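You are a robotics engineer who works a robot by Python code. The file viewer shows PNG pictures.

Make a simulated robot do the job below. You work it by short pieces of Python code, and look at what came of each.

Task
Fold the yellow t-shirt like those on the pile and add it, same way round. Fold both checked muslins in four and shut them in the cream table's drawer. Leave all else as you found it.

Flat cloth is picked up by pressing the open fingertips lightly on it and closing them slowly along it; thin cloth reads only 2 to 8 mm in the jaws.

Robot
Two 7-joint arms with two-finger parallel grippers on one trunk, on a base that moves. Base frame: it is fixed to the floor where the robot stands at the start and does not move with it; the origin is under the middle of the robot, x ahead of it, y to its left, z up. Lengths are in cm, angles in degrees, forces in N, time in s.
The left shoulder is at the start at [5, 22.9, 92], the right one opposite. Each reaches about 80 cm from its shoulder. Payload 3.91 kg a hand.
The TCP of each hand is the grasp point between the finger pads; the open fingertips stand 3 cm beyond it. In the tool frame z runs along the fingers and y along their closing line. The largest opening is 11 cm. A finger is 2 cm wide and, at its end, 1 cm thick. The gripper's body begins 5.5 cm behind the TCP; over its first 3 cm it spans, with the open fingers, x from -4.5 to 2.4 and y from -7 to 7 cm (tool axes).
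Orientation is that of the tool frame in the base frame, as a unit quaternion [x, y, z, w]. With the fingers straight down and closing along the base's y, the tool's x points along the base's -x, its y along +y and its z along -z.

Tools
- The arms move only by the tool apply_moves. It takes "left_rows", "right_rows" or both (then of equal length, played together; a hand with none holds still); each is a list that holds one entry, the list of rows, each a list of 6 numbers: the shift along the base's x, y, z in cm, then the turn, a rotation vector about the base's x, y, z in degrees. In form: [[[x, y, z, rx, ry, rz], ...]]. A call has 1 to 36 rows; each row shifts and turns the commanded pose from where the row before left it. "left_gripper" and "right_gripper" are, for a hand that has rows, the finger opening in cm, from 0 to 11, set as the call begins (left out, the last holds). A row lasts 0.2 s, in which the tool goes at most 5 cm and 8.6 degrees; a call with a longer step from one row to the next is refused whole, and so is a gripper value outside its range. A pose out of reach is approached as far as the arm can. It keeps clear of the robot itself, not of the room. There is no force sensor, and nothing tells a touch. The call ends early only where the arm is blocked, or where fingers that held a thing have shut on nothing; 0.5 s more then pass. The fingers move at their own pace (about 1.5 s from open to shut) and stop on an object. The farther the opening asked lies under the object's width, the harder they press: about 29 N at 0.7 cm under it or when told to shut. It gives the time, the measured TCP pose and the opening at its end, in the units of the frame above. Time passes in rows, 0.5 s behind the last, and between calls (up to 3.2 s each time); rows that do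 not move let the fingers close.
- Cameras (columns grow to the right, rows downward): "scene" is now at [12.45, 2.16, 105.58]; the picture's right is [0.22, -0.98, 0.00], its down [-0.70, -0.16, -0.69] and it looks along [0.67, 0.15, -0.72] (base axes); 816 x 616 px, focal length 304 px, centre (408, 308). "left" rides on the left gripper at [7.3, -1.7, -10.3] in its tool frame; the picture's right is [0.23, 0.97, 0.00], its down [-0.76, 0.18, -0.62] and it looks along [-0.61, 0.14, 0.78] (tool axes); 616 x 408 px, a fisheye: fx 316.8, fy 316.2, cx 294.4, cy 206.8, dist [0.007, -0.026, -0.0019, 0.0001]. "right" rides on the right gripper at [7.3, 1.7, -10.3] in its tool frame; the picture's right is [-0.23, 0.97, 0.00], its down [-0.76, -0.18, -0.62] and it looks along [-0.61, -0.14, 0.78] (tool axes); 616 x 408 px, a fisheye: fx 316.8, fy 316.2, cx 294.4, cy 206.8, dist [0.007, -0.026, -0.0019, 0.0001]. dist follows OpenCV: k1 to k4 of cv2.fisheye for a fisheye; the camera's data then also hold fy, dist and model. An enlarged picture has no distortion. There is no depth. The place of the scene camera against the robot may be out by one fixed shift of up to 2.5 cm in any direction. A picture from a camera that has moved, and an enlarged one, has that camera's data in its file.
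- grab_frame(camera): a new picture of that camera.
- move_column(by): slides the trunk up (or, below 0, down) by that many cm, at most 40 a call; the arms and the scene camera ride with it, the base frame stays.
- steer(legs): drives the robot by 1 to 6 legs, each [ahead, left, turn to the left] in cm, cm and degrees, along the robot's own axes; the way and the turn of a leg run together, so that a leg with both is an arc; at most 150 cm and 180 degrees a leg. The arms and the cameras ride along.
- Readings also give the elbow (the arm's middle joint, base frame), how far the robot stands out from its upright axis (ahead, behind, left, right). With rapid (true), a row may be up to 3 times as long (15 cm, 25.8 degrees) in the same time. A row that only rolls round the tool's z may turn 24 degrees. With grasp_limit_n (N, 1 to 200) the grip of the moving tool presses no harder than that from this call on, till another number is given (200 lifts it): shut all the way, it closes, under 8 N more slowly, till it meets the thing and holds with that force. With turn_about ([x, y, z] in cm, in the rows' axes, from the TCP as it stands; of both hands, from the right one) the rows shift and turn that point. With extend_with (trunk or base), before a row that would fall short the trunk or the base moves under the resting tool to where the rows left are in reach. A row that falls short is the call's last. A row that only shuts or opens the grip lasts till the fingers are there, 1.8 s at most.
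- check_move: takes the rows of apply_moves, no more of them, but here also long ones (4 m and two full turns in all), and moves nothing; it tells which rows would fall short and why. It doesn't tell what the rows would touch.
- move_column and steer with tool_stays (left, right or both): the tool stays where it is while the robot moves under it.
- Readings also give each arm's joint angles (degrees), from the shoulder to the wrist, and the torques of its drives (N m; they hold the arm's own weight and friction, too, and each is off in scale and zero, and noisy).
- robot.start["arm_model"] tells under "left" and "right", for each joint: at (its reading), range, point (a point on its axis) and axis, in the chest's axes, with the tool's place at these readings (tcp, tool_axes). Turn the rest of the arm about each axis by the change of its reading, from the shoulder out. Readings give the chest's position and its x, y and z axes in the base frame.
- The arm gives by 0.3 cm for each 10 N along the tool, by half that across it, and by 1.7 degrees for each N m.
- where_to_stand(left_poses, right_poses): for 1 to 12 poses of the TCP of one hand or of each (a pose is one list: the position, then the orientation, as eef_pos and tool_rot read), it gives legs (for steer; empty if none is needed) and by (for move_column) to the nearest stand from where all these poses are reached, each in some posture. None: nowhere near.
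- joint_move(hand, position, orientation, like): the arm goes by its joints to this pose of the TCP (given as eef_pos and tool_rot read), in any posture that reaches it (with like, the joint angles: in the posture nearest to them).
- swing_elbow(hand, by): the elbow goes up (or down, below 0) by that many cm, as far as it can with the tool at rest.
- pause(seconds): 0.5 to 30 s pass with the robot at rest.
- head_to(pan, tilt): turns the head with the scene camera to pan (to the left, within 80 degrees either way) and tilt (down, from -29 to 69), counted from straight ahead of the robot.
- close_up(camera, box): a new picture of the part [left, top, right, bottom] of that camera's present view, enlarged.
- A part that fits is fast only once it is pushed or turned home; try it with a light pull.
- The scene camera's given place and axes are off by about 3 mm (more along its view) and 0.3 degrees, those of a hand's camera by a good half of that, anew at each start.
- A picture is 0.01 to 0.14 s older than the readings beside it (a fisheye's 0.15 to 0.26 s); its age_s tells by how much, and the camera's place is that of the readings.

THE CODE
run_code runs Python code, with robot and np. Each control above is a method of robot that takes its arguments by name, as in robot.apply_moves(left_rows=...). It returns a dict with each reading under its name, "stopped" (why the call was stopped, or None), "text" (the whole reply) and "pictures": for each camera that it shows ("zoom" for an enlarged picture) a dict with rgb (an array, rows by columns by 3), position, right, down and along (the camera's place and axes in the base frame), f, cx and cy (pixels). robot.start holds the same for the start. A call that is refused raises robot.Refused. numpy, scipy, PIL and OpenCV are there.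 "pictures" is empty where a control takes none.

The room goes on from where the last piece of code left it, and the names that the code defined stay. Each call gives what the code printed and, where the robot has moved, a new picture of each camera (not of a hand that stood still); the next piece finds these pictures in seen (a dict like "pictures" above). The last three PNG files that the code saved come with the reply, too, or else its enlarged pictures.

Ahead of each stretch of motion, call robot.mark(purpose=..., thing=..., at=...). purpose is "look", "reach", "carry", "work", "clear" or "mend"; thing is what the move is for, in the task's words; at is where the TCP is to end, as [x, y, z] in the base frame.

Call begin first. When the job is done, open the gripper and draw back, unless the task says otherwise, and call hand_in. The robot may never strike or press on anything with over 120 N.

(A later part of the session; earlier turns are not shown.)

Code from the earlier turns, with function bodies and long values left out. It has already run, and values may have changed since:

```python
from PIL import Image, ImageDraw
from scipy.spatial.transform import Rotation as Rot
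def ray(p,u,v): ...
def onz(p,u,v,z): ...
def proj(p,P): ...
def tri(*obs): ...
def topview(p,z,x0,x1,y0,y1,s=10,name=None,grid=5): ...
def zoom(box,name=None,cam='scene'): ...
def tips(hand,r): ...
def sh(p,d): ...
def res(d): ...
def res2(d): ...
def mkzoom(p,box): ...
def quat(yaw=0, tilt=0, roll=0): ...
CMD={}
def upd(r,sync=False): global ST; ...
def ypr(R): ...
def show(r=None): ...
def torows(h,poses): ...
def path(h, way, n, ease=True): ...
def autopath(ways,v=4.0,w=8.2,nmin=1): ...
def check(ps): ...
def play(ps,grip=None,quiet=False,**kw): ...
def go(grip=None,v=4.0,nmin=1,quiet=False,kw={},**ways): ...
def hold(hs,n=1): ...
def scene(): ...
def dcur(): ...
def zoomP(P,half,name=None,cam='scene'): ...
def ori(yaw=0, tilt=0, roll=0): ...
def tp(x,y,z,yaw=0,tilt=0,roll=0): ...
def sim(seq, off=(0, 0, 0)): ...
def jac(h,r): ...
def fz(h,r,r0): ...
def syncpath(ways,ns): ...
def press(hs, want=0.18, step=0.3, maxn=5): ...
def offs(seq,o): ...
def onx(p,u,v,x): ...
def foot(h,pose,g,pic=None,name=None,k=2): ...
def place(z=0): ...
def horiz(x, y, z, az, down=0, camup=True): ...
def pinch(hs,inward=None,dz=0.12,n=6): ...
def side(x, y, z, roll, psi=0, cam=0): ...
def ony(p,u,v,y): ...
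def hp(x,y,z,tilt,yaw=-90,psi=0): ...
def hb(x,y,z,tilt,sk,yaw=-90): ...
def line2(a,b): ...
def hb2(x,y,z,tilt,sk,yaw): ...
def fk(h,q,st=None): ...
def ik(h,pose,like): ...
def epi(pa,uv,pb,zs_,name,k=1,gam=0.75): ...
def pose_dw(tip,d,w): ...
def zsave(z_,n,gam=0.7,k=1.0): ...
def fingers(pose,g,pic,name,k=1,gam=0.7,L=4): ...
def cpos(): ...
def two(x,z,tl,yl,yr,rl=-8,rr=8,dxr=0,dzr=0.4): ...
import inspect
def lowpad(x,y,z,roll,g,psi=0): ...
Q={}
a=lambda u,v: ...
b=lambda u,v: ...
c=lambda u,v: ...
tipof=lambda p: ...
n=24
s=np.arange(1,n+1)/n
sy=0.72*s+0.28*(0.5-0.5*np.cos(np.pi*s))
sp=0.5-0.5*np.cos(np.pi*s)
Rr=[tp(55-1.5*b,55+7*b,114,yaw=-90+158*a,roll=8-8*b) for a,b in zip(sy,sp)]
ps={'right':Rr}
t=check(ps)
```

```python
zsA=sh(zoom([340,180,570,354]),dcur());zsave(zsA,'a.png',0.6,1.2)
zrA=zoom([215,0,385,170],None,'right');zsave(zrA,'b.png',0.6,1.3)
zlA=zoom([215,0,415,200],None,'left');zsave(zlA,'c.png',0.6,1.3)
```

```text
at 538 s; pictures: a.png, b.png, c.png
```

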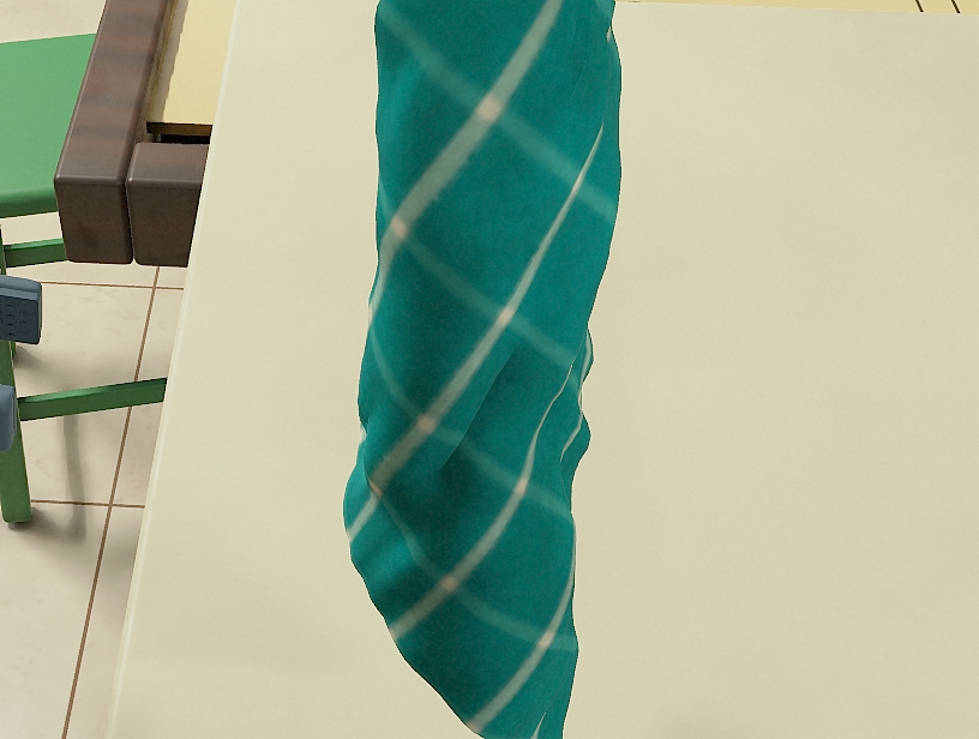

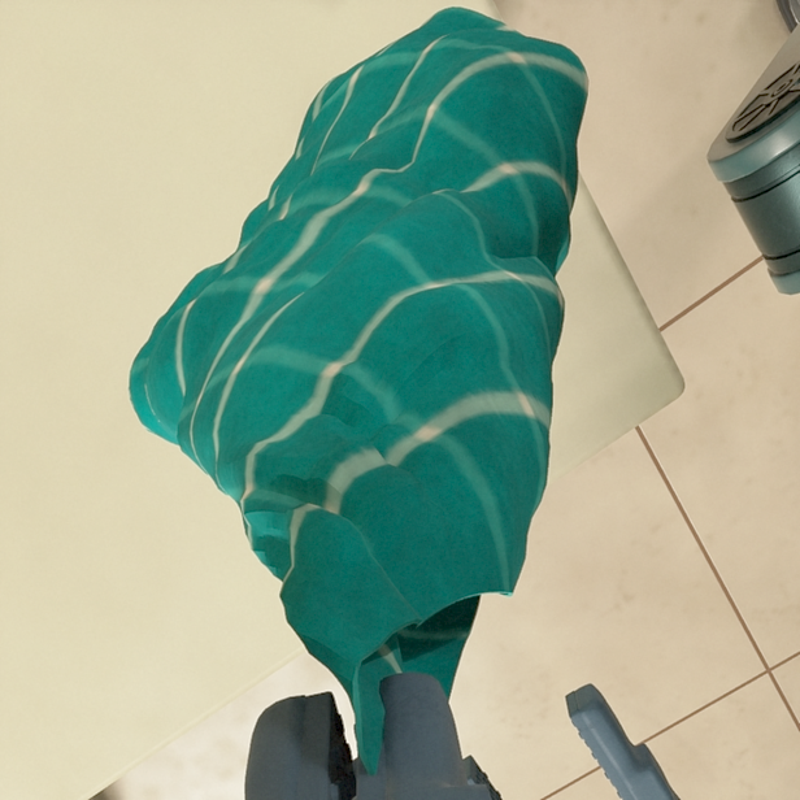

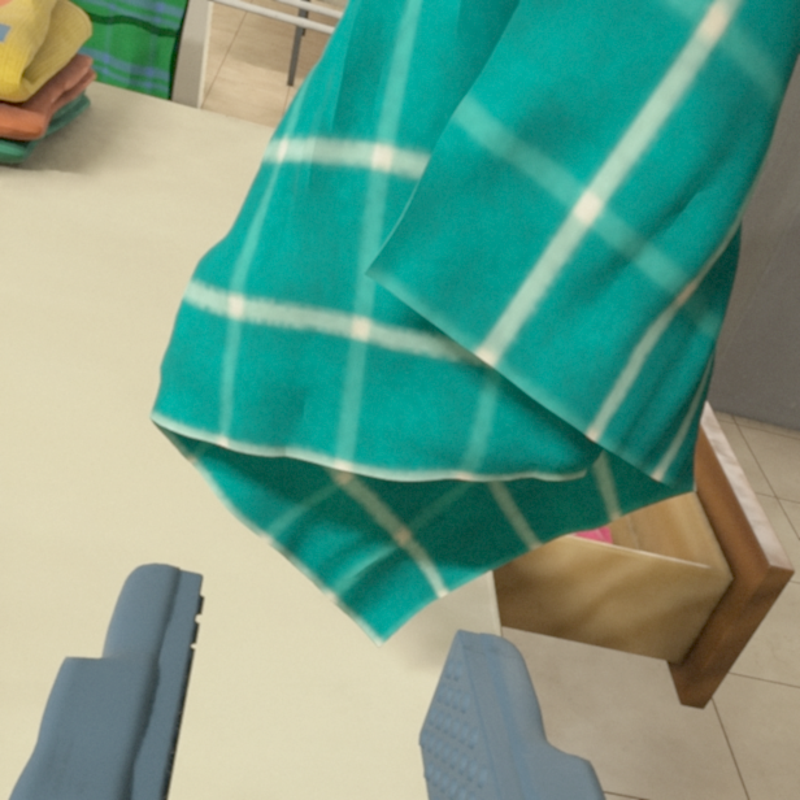

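```python
zsA=sh(zoom([385,240,505,330]),dcur());zsave(zsA,'a.png',0.55,1.2)
zlA=zoom([215,0,415,200],None,'left');zsave(zlA,'c.png',0.6,1.3)
pts=[(366,273),(458,118),(485,355),(588,207),(718,15),(595,435)]
I=Image.open('a.png');D=ImageDraw.Draw(I)
for j,(u,v) in enumerate(pts):
    col=[(255,0,0),(255,0,255),(0,0,255),(255,128,0),(0,0,0),(255,255,255)][j]
    for y in np.arange(62,69,1.0):
        X=ony(zlA,u/1.3,v/1.3,y);a_,b_=1.2*proj(zsA,X);D.ellipse([a_-3,b_-3,a_+3,b_+3],fill=col);D.text((a_+4,b_-12),'%g'%y,fill=col)
    print((u,v),[np.round(ony(zlA,u/1.3,v/1.3,y),1) for y in (64,66)])
I.save('a.png')
```

```text
(366, 273) [array([55.7, 64. , 94.2]), array([55.9, 66. , 94.8])]
(458, 118) [array([54.8, 64. , 97.1]), array([55. , 66. , 97.5])]
(485, 355) [array([52.8, 64. , 93.2]), array([53.3, 66. , 93.9])]
(588, 207) [array([51.9, 64. , 96.3]), array([52.4, 66. , 96.7])]
(718, 15) [array([50.9, 64. , 99.5]), array([51.5, 66. , 99.7])]
(595, 435) [array([49.8, 64. , 92.1]), array([50.5, 66. , 92.9])]
at 538 s; pictures: c.png, a.png
```

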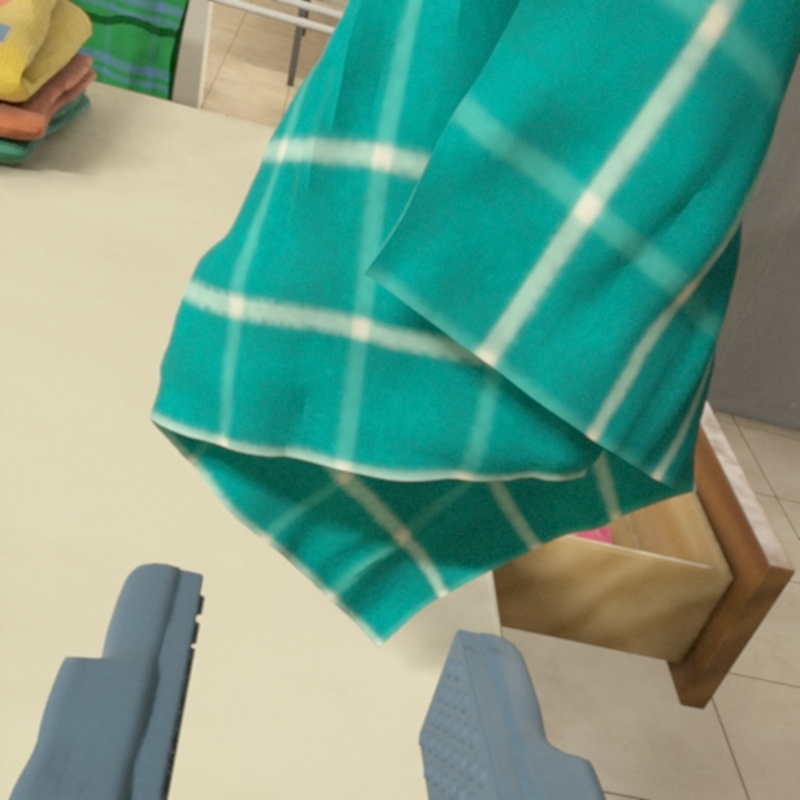

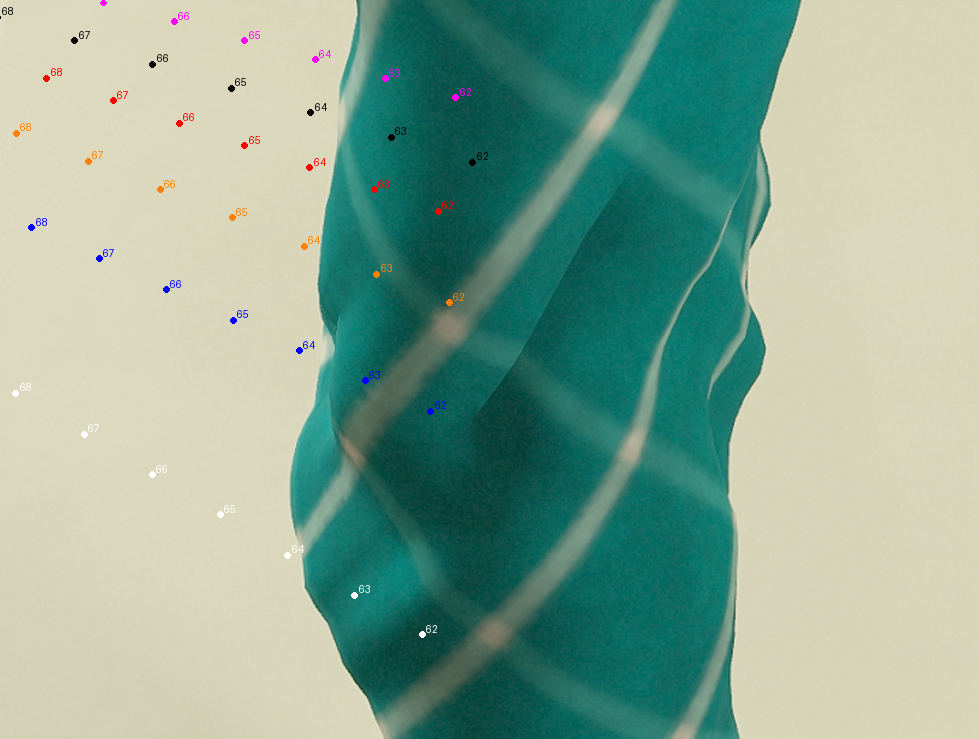

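```python
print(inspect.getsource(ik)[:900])
res=[]
for (x,y) in [(44,58),(44,66),(40,62),(40,70),(44,74)]:
    best=None
    for yw in (70,76,82,88,94,100):
        seq=[{'right':tp(53.5+(x-53.5)*a,62+(y-62)*a,114,yaw=68+(yw-68)*a)} for a in (0.5,1)]
        if sim(seq).startswith('every'): best=yw
        else: break
    ba=None
    for az in (-140,-150,-160,-170,-180):
        seq=[{'left':horiz(56,74,93,-115,15,True)},{'left':horiz(x+8,y+5,96.5,az,22,True)},{'left':horiz(x+0.5,y+1.5,94.5,az,22,True)}]
        if sim(seq).startswith('every'): ba=az
        else: break
    print(x,y,'max yaw',best,'min az',ba)
```

```text
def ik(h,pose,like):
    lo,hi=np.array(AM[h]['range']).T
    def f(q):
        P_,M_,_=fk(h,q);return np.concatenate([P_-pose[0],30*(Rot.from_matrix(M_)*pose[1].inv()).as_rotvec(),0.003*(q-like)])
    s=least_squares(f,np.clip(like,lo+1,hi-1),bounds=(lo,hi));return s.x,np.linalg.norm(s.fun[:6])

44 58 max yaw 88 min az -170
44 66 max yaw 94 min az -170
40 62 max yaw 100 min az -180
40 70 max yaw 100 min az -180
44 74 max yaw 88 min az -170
at 538 s; pictures: scene
```

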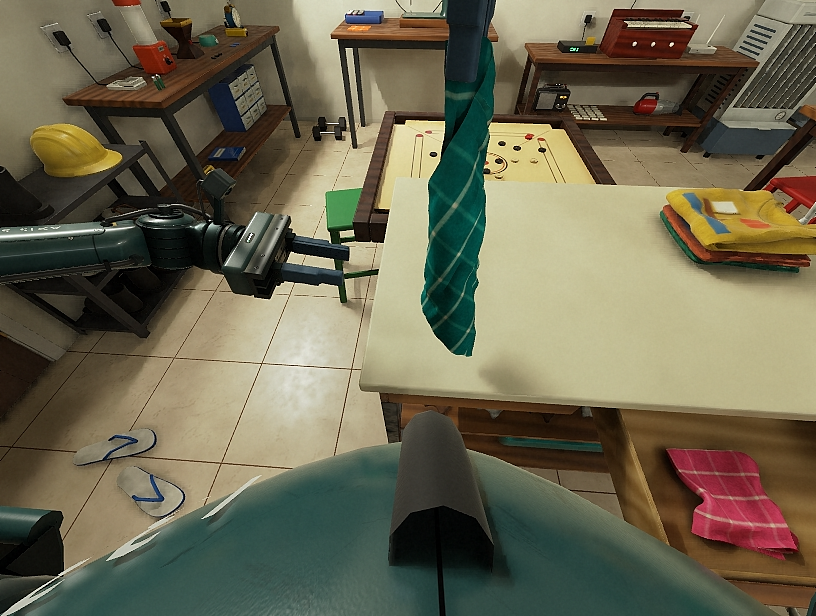

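```python
n=14
s=np.arange(1,n+1)/n;sp=0.5-0.5*np.cos(np.pi*s)
Rr=[tp(53.5-11.5*b,62-2*b,114,yaw=68+26*b) for b in sp]
L=path('left',[horiz(54.5,71,95,-120,15,True),horiz(50.6,67,97.5,-150,22,True)],n)
ps={'left':L,'right':Rr};t=check(ps);print(t)
robot.mark(purpose='reach',thing='teal checked muslin: second corner',at=[53,68.4,98.6])
if t.startswith('every'):
    r=play(ps,grip={'left':3.0})
```

```text
every row is in reach
t 541.5 stopped None base [14.94, 63.25, 0.4] chest [15.09, 63.47, 107.21] out [58.0, 30.0, 42.0, 37.0]
left [52.95 68.37 98.69] err [-0.06 -0.02  0.07] rot err [ 0.11 -0.26  0.31] gap 2.99 elbow [48.09, 98.59, 112.7] 
   q [102.7, 26.5, -112.2, 81.1, -9.7, 92.9, -106.5] tq [15.11, 0.4, 5.99, -0.55, 0.92, 0.15, 0.06]
right [ 41.95  59.96 116.92] err [-0.05 -0.04 -0.08] rot err [0.07 0.25 0.13] gap 0.17 elbow [45.79, 33.11, 122.9] 
   q [119.7, 17.3, -63.7, 103.3, -50.7, 113.1, -172.7] tq [10.13, 1.19, 3.53, -2.0, -0.17, -0.11, 0.1]
at 542 s; pictures: scene, right, left
```

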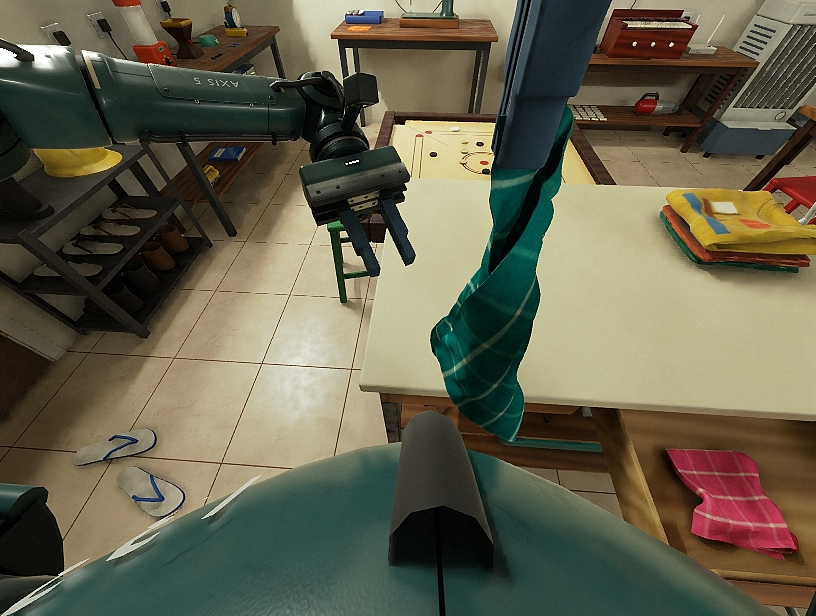

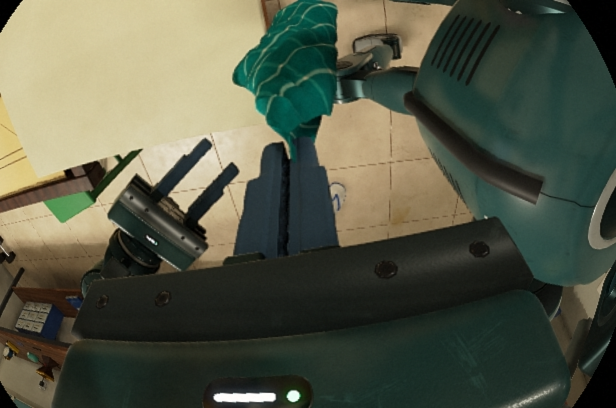

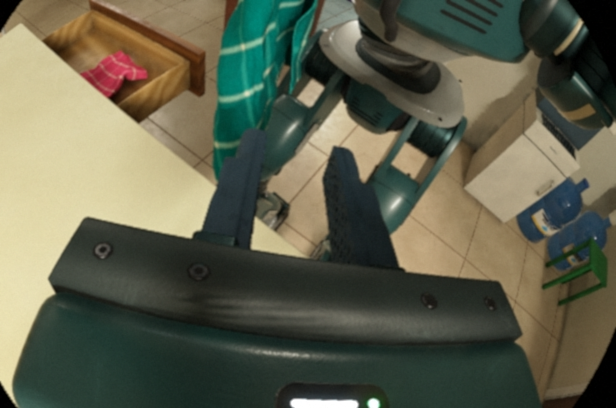

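```python
zsA=sh(zoom([385,280,545,401]),dcur());zsave(zsA,'a.png',0.55,1.2)
zlA=zoom([205,0,355,150],None,'left');zsave(zlA,'c.png',0.55,1.3)
```

```text
at 542 s; pictures: a.png, c.png
```

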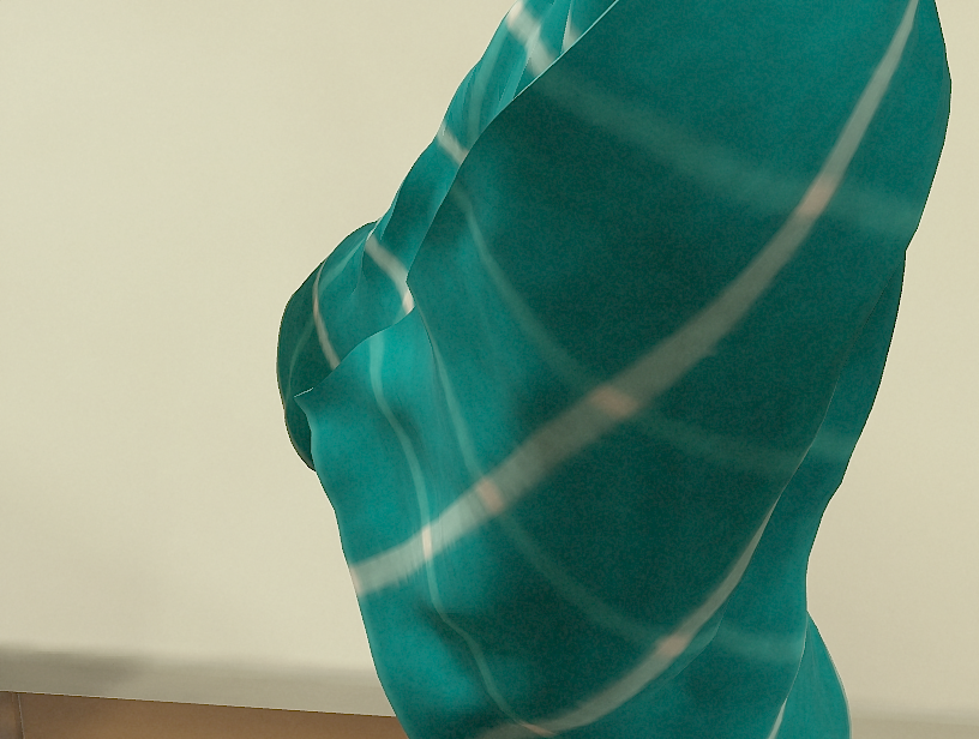

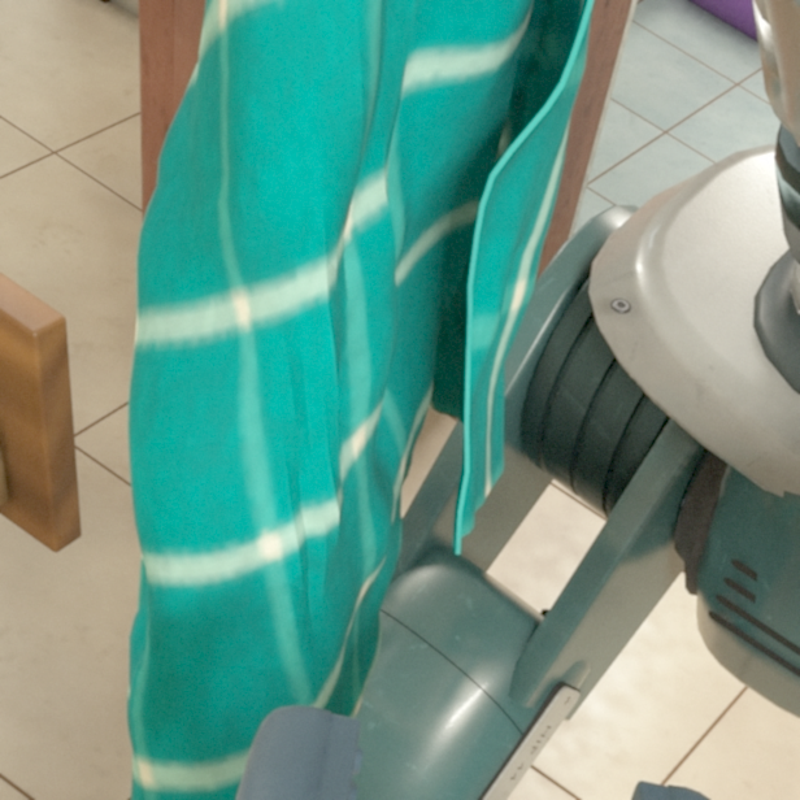

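```python
a=lambda u,v:(zsA,u/1.2,v/1.2);c=lambda u,v:(zlA,u/1.3,v/1.3)
for nm,o in [('tip',(a(294,398),c(457,553))),('ha1',(a(376,338),c(467,335))),('hb1',(a(357,580),c(489,492))),('x11',(a(428,545),c(518,293))),('ha kink',(a(413,308),c(487,185))),('roll x',(a(318,300),c(268,546))),('roll st',(a(336,365),c(335,515))),('roll x2',(a(372,243),c(242,310))),('roll st2',(a(408,290),c(345,225)))]:
    X,e=tri(*o);Q[nm]=X;print(nm,X.round(2),e)
```

```text
tip [43.59 62.5  94.26] [0.02, 0.02]
ha1 [42.88 61.45 97.28] [0.05, 0.05]
hb1 [40.87 61.44 93.37] [0.03, 0.03]
x11 [40.01 60.67 96.43] [0.02, 0.02]
ha kink [42.3  61.03 99.04] [0.14, 0.14]
roll x [45.92 61.34 94.39] [0.89, 0.89]
roll st [44.51 61.27 94.34] [0.62, 0.62]
roll x2 [45.32 60.46 97.32] [1.22, 1.22]
roll st2 [43.63 60.37 98.14] [0.81, 0.81]
at 542 s; pictures: none, as the robot has not moved
```

```python
C=Q['tip'];eb=Q['hb1']-C;eb/=np.linalg.norm(eb);ea=Q['ha1']-C;ea-=eb*(ea@eb);ea/=np.linalg.norm(ea)
nn=np.cross(eb,ea);print(eb.round(2),ea.round(2),nn.round(2))
Rg=Rot.from_matrix(np.array([ea,nn,eb]).T)
Rg=Rg*Rot.from_euler('x',4,degrees=True)
print('dir',Rg.as_matrix()[:,2].round(2))
T=C+1.9*eb+1.1*ea+0.65*nn
pc=(T-3*Rg.as_matrix()[:,2],Rg);d_=Rg.as_matrix()[:,2]
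ps=autopath({'left':[(pc[0]-4.4*d_,Rg)]},v=1.8);t=check({'left':ps['left']+[pc]});print(len(ps['left']),t)
if t.startswith('every'):
    r=play(ps,grip={'left':2.5})
    zsB=zoomP((43.5,62.5,95),50,None);zlB=zoom([215,20,385,190],None,'left')
    fingers(pc,2.5,zsB,'a.png',gam=0.55);fingers(pc,2.5,zlB,'b.png',gam=0.55)
```

```text
[-0.89 -0.34 -0.29] [-0.19 -0.31  0.93] [-0.41  0.89  0.21]
dir [-0.86 -0.41 -0.3 ]
5 every row is in reach
t 543.2 stopped None base [14.94, 63.25, 0.4] chest [15.09, 63.47, 107.1] out [54.0, 30.0, 40.0, 37.0]
left [47.77 65.06 97.19] err [-0.03 -0.02  0.06] rot err [ 0.04 -0.26  0.27] gap 2.52 elbow [48.79, 96.79, 112.7] 
   q [102.7, 23.0, -115.3, 89.3, -5.3, 86.9, -98.2] tq [13.91, -0.02, 6.42, -0.98, 0.91, 0.28, 0.11]
right [ 41.95  59.96 116.92] err [-0.05 -0.04 -0.08] rot err [ 0.07  0.25 -0.03] gap 0.17 elbow [45.8, 33.11, 122.8] 
   q [119.8, 17.2, -63.6, 103.1, -50.6, 113.2, -172.7] tq [9.68, 0.81, 3.56, -1.23, -0.07, -0.19, 0.07]
at 543 s; pictures: scene, left, a.png, b.png
```

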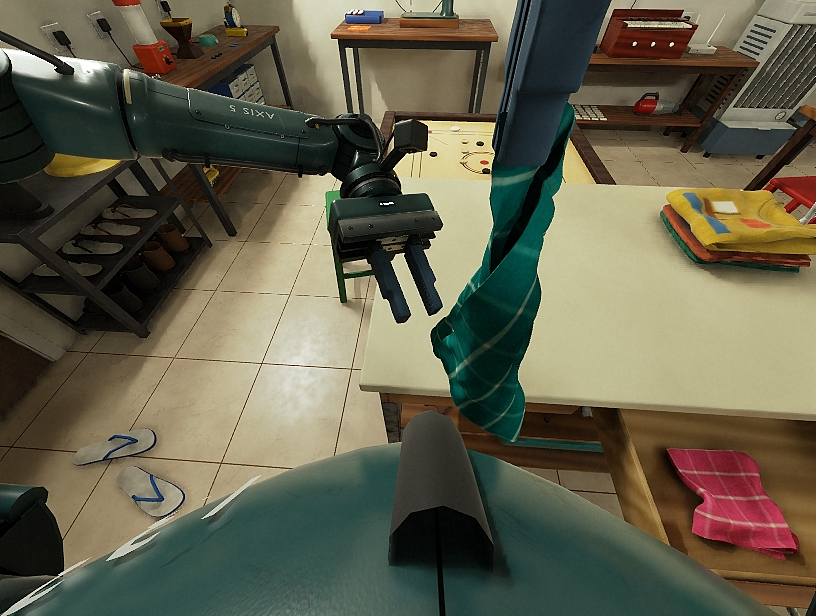

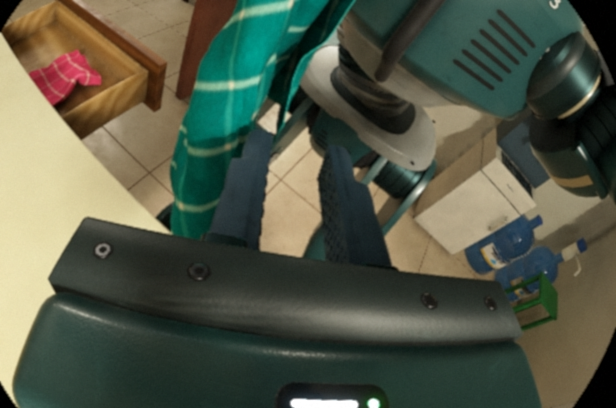

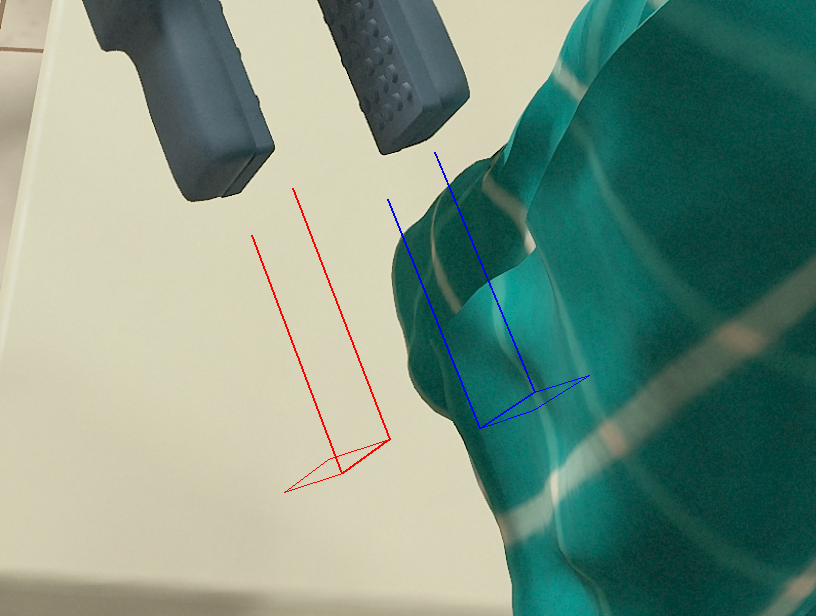

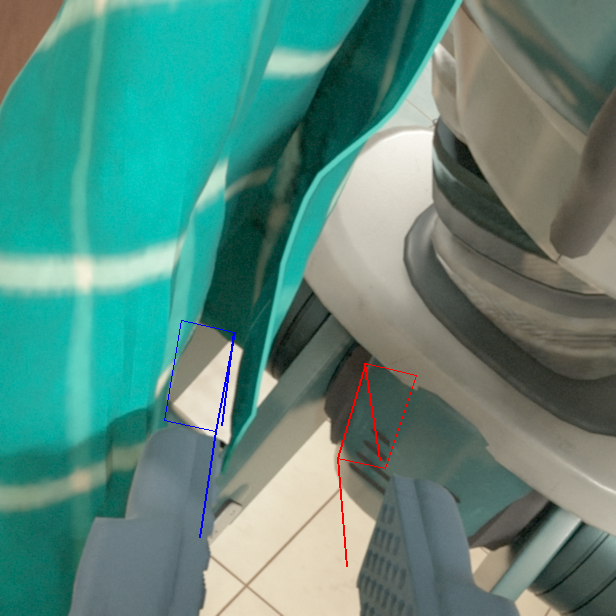

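```python
M=Rg.as_matrix();tip=pc[0]+3*M[:,2]
for nm,o in [('tip',((zsB,445,321),(zlB,224,474))),('ha1',((zsB,497,280),(zlB,285,255))),('kink',((zsB,537,247),(zlB,318,178))),('hb1',((zsB,503,535),(zlB,254,410)))]:
    X,e=tri(*o);print(nm,X.round(2),e,'tool',(M.T@(X-tip)).round(2))
```

```text
tip [43.66 62.1  94.42] [0.16, 0.16] tool [-0.84 -1.12 -1.8 ]
ha1 [42.37 61.29 97.82] [0.19, 0.19] tool [ 2.82 -0.57 -1.4 ]
kink [42.1  61.01 99.05] [0.06, 0.06] tool [ 4.11 -0.45 -1.42]
hb1 [40.53 61.14 93.33] [0.2, 0.2] tool [-0.98 -0.68  1.62]
at 543 s; pictures: none, as the robot has not moved
```

```python
pc2=(pc[0]-0.55*M[:,1]+0.3*M[:,2],Rg)
r=play(syncpath({'left':[(pc2[0]-3.2*M[:,2],Rg),pc2]},[2,3]))
zsB=zoomP((43.5,62.5,95),50,None);zlB=zoom([215,40,385,210],None,'left');zsave(zsB,'a.png',0.55);zsave(zlB,'b.png',0.55)
```

```text
t 544.7 stopped None base [14.94, 63.25, 0.4] chest [15.09, 63.46, 107.1] out [50.0, 30.0, 40.0, 37.0]
left [43.94 62.69 95.59] err [-0.07 -0.01 -0.  ] rot err [ 0.09 -0.15  0.2 ] gap 2.52 elbow [49.09, 96.31, 111.91] 
   q [101.1, 22.0, -114.5, 96.4, -6.4, 78.3, -97.1] tq [13.47, 0.68, 6.36, -0.54, 0.91, 0.21, 0.05]
right [ 41.95  59.94 116.91] err [-0.05 -0.06 -0.09] rot err [ 0.07  0.25 -0.03] gap 0.17 elbow [45.8, 33.11, 122.8] 
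   q [119.8, 17.2, -63.6, 103.1, -50.6, 113.2, -172.7] tq [10.08, 1.21, 3.08, -1.98, -0.08, -0.25, 0.07]
at 546 s; pictures: scene, left, a.png, b.png
```

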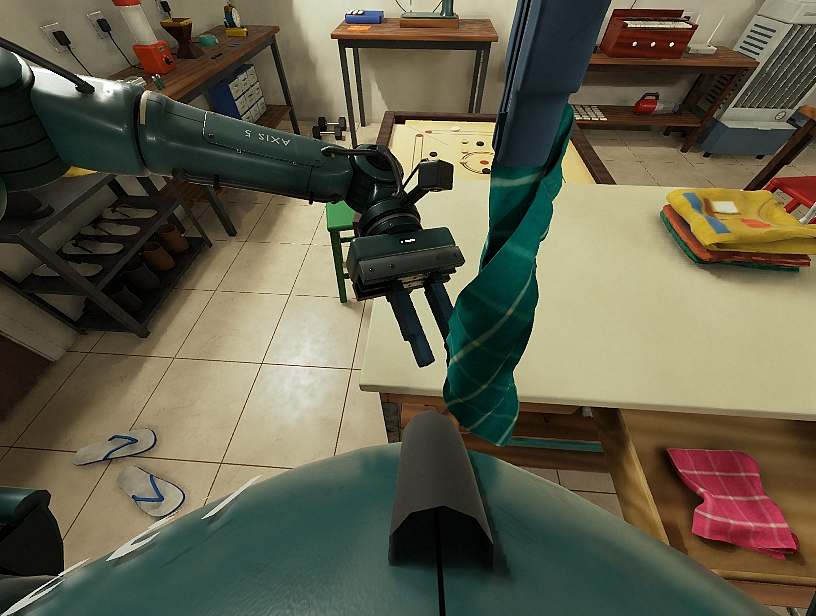

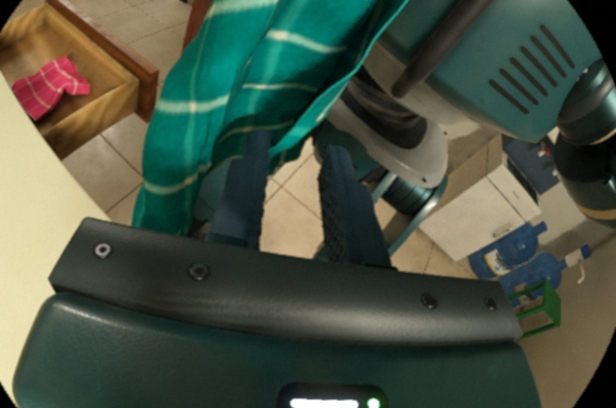

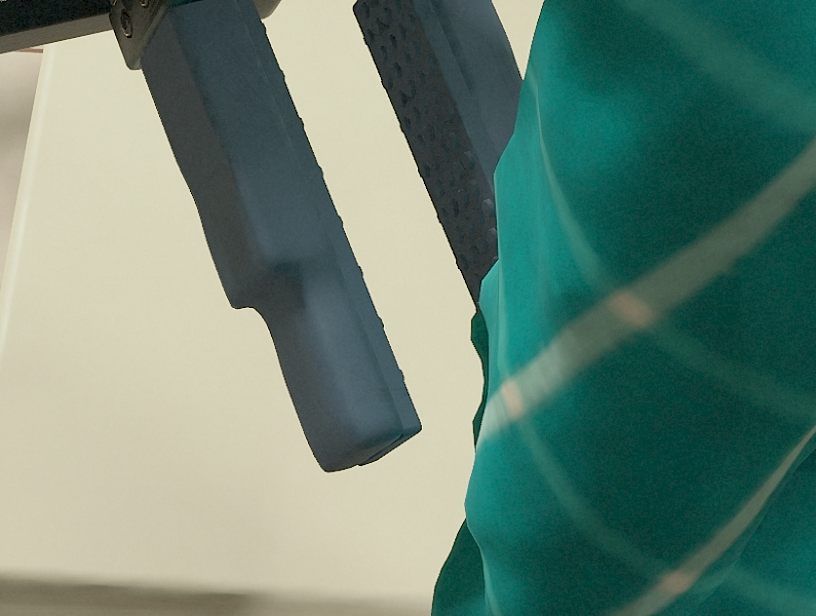

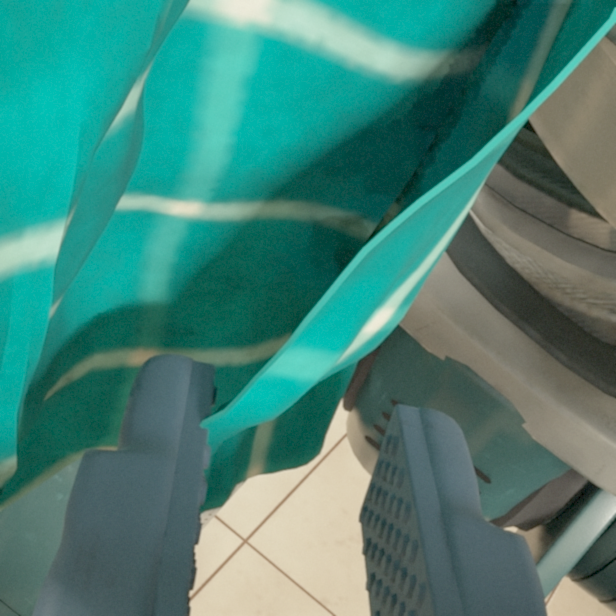

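```python
zsB=zoomP((42.5,61.5,95),28,None);zlB=zoom([245,110,325,190],None,'left');zsave(zsB,'a.png',0.5);zsave(zlB,'b.png',0.5)
tip=CMD['left'][0]+3*M[:,2]
for nm,uv in [('corner',(203,427))]: pass
I=Image.open('a.png');D=ImageDraw.Draw(I)
for zt in (0,-1,-2,-3):
    for xt in (-1,0,1):
        X=tip+M@np.array([xt,-1.25,zt]);u,v=proj(zsB,X);D.ellipse([u-3,v-3,u+3,v+3],fill=(255,0,0));D.text((u+4,v-4),'%d,%d'%(xt,zt),fill=(255,255,0))
I.save('a.png')
I=Image.open('b.png');D=ImageDraw.Draw(I)
for zt in (0,-1,-2,-3):
    for xt in (-1,0,1):
        X=tip+M@np.array([xt,-1.25,zt]);u,v=proj(zlB,X);D.ellipse([u-3,v-3,u+3,v+3],fill=(255,0,0));D.text((u+4,v-4),'%d,%d'%(xt,zt),fill=(255,255,0))
I.save('b.png')
```

```text
at 546 s; pictures: a.png, b.png
```

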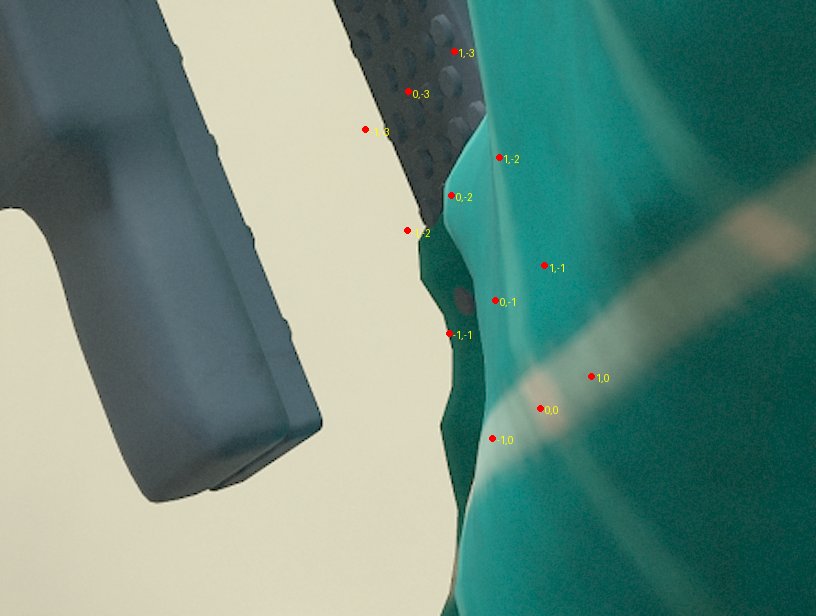

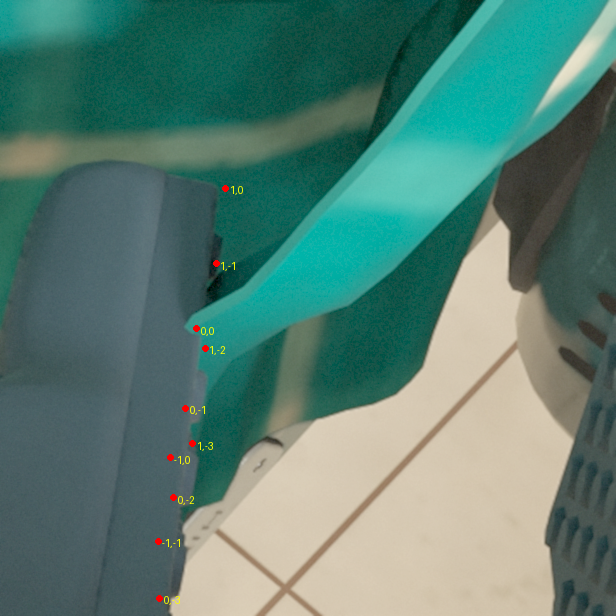

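```python
I=Image.fromarray((255*(zsB['rgb']/255.)**0.5).astype('uint8'));D=ImageDraw.Draw(I)
for j,(u,v) in enumerate([(358,165),(186,326),(243,287),(352,303)]):
    col=[(255,0,0),(255,0,255),(0,0,255),(255,128,0)][j]
    o,d=ray(zlB,u,v)
    for s_ in np.arange(10,16.1,0.5):
        X=o+d/np.linalg.norm(d)*s_;t_=M.T@(X-tip);a_,b_=proj(zsB,X);D.ellipse([a_-3,b_-3,a_+3,b_+3],fill=col);D.text((a_+4,b_-5),'%.1f,%.1f,%.1f'%tuple(t_),fill=col)
I.resize((1224,924),Image.BICUBIC).save('a.png')
zrB=zoom([200,40,340,180],None,'right');zsave(zrB,'b.png',0.5,1.3)
```

```text
at 546 s; pictures: a.png, b.png
```

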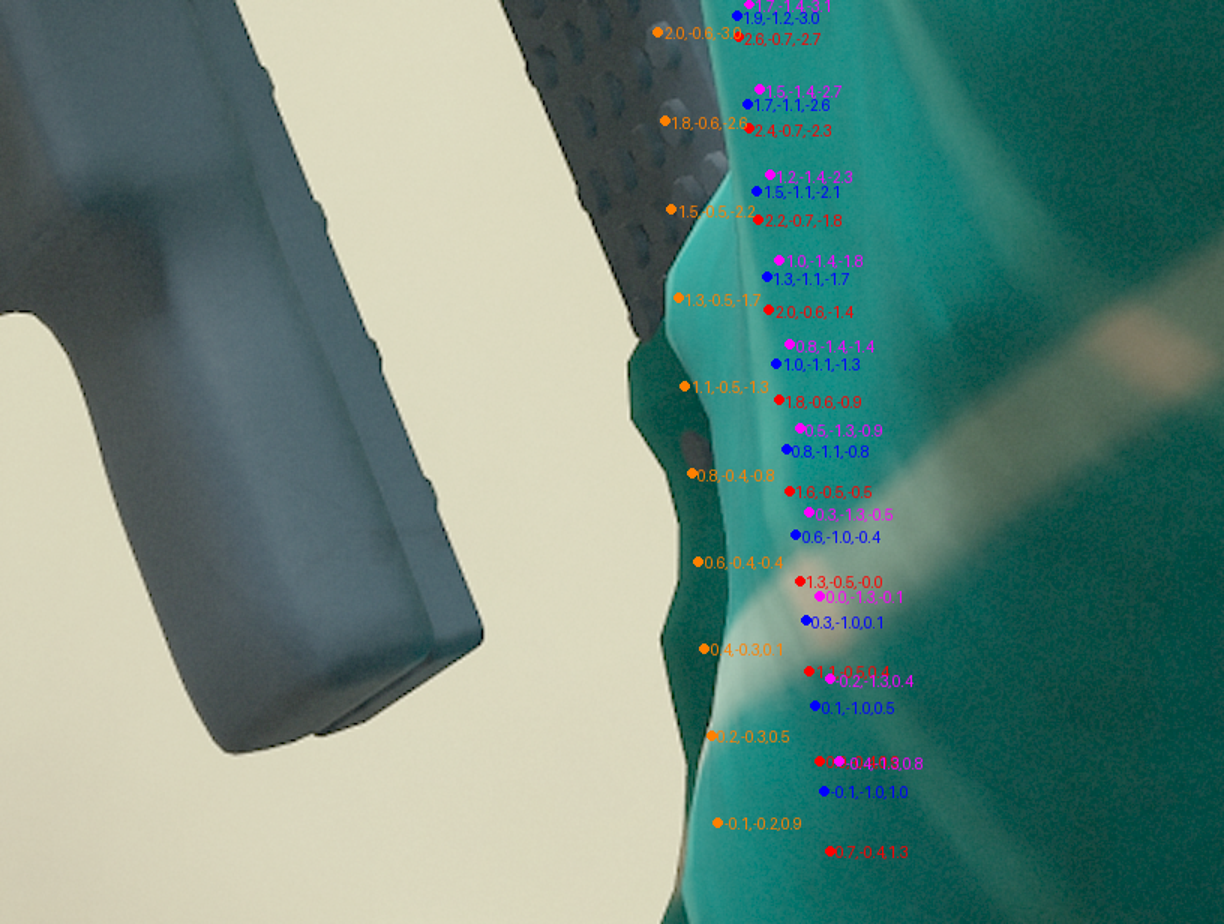

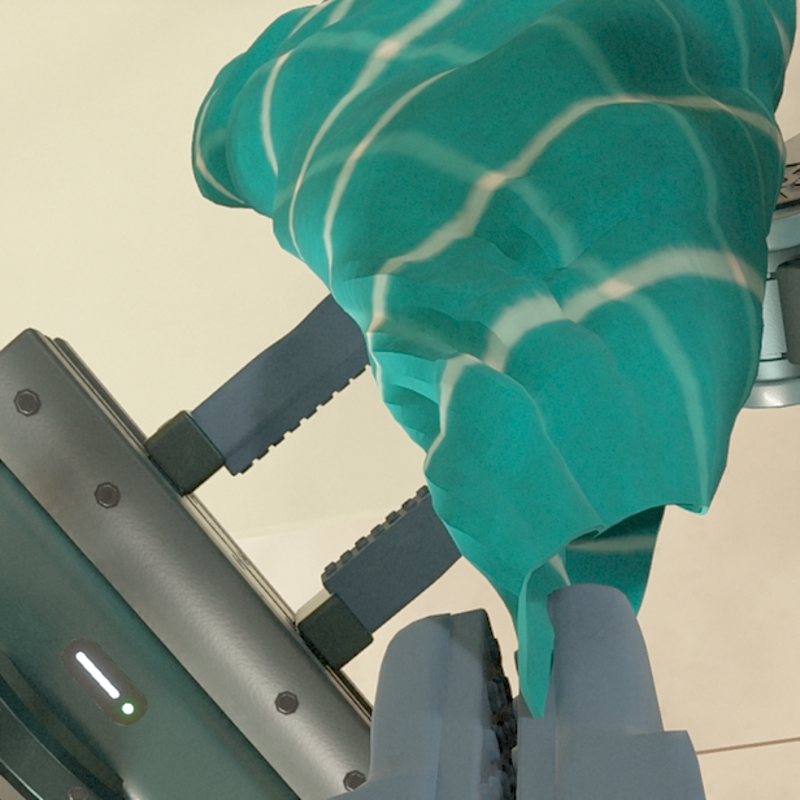

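```python
print(tri((zsB,545,405),(zlB,572,70)))
P,R=CMD['left']
ps={'left':[(P+(-0.1*M[:,1]+0.1*M[:,2])*k,R) for k in (1,2,3,3,3,3)]}
r=play(ps,grip={'left':0},grasp_limit_n=20)
zsB=zoomP((42.5,61.5,95),40,None);zlB=zoom([235,80,365,210],None,'left');zsave(zsB,'a.png',0.5);zsave(zlB,'b.png',0.5)
```

```text
(array([40.66, 61.01, 96.86]), [0.31, 0.31])
t 547.7 stopped None base [14.94, 63.25, 0.4] chest [15.09, 63.46, 107.1] out [50.0, 30.0, 39.0, 37.0]
left [43.9  62.23 95.46] err [ 0.01 -0.09  0.02] rot err [ 0.09 -0.15  0.2 ] gap 0.17 elbow [49.19, 96.01, 111.8] 
   q [100.8, 21.4, -114.3, 96.2, -6.4, 77.8, -96.9] tq [13.34, 0.5, 6.27, -0.41, 0.89, 0.25, 0.05]
right [ 41.95  59.94 116.91] err [-0.05 -0.06 -0.09] rot err [ 0.07  0.25 -0.03] gap 0.17 elbow [45.8, 33.11, 122.8] 
   q [119.8, 17.2, -63.6, 103.1, -50.6, 113.2, -172.7] tq [9.97, 1.41, 3.3, -2.17, -0.09, -0.2, 0.1]
at 548 s; pictures: scene, left, a.png, b.png
```

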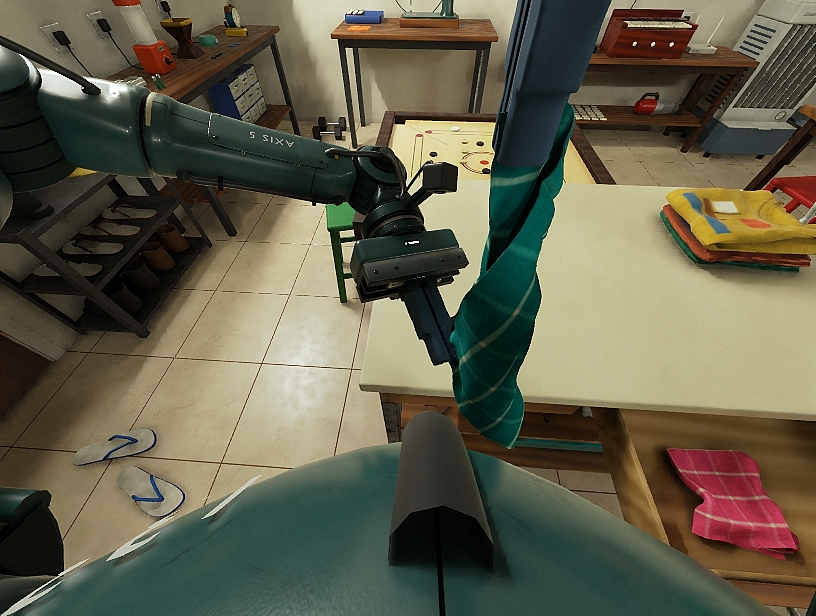

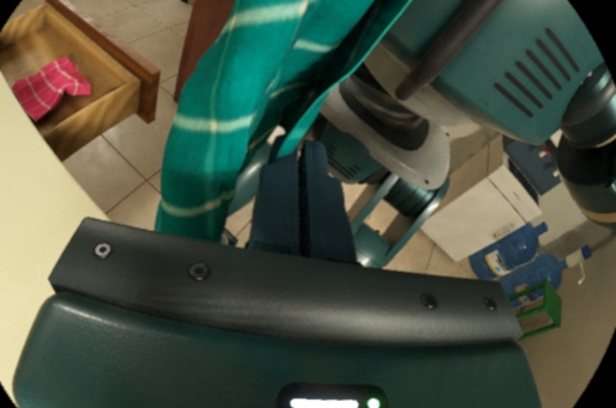

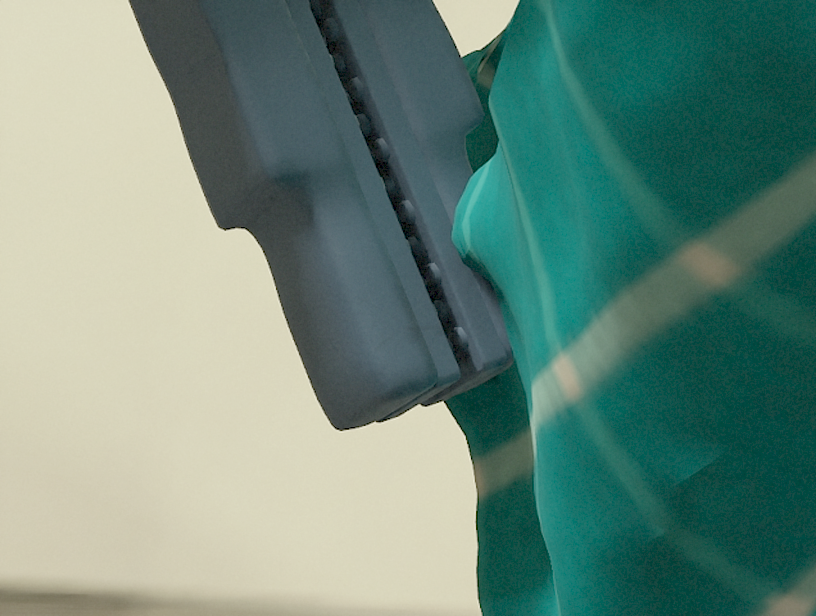

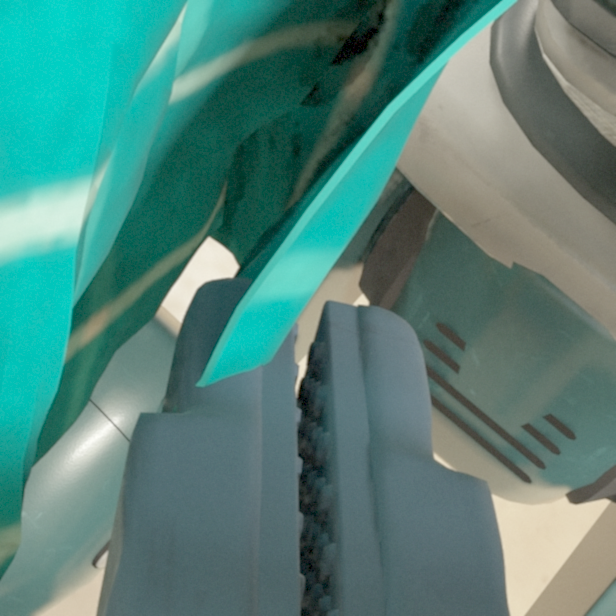

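```python
robot.mark(purpose='mend',thing='teal checked muslin: spread it between the hands',at=[46,63.6,109])
L=[horiz(42.6,66,95.5,-108,25,True),tp(44.5,71.5,100.5,yaw=88,roll=-38),tp(46,74.5,106,yaw=90,roll=-10)]
Rr=[tp(42.5,57.5,112.3,yaw=10,roll=3),tp(44.5,54.5,109,yaw=-48,roll=7),tp(46,52.5,106.3,yaw=-90,roll=10)]
psS=syncpath({'left':L,'right':Rr},[10,8,7]);t=check(psS);print(t)
print([round(float(np.linalg.norm(tipof(a)-tipof(b))),1) for a,b in zip(psS['left'],psS['right'])],max(np.linalg.norm(np.array(torows(h,psS[h]))[:,3:],axis=1).max() for h in psS))
if t.startswith('every'):
    r=play({h:psS[h][:12] for h in psS})
    zsB=zoomP(tipof(CMD['left']),70,None);zlB=zoom([215,40,395,220],None,'left');zsave(zsB,'a.png',0.55);zsave(zlB,'b.png',0.55)
```

```text
every row is in reach
[19.5, 19.5, 19.5, 19.4, 19.3, 19.2, 19.1, 19.0, 18.9, 18.8, 18.9, 18.8, 18.7, 18.6, 18.6, 18.7, 18.8, 19.0, 19.3, 19.7, 20.1, 20.5, 21.0, 21.5, 22.0] 8.404360194874988
t 551.3 stopped None base [14.95, 63.25, 0.4] chest [15.1, 63.46, 107.14] out [37.0, 30.0, 55.0, 43.0]
left [43.53 69.81 97.67] err [-0.01 -0.08 -0.01] rot err [0.29 0.14 0.25] gap 0.17 elbow [35.51, 111.41, 117.1] 
   q [126.9, 56.6, -129.9, 134.4, -21.0, 33.8, -74.7] tq [8.07, -2.7, 5.22, -1.0, 0.54, -0.21, 0.03]
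right [ 42.73  56.59 114.51] err [-0.09 -0.02 -0.14] rot err [ 0.17 -0.2   0.01] gap 0.17 elbow [39.8, 26.11, 126.29] 
   q [133.6, 31.3, -83.7, 111.3, -43.4, 96.9, -88.5] tq [9.28, 0.17, 3.55, -2.7, -0.21, -0.37, 0.13]
at 553 s; pictures: scene, right, left, a.png, b.png
```

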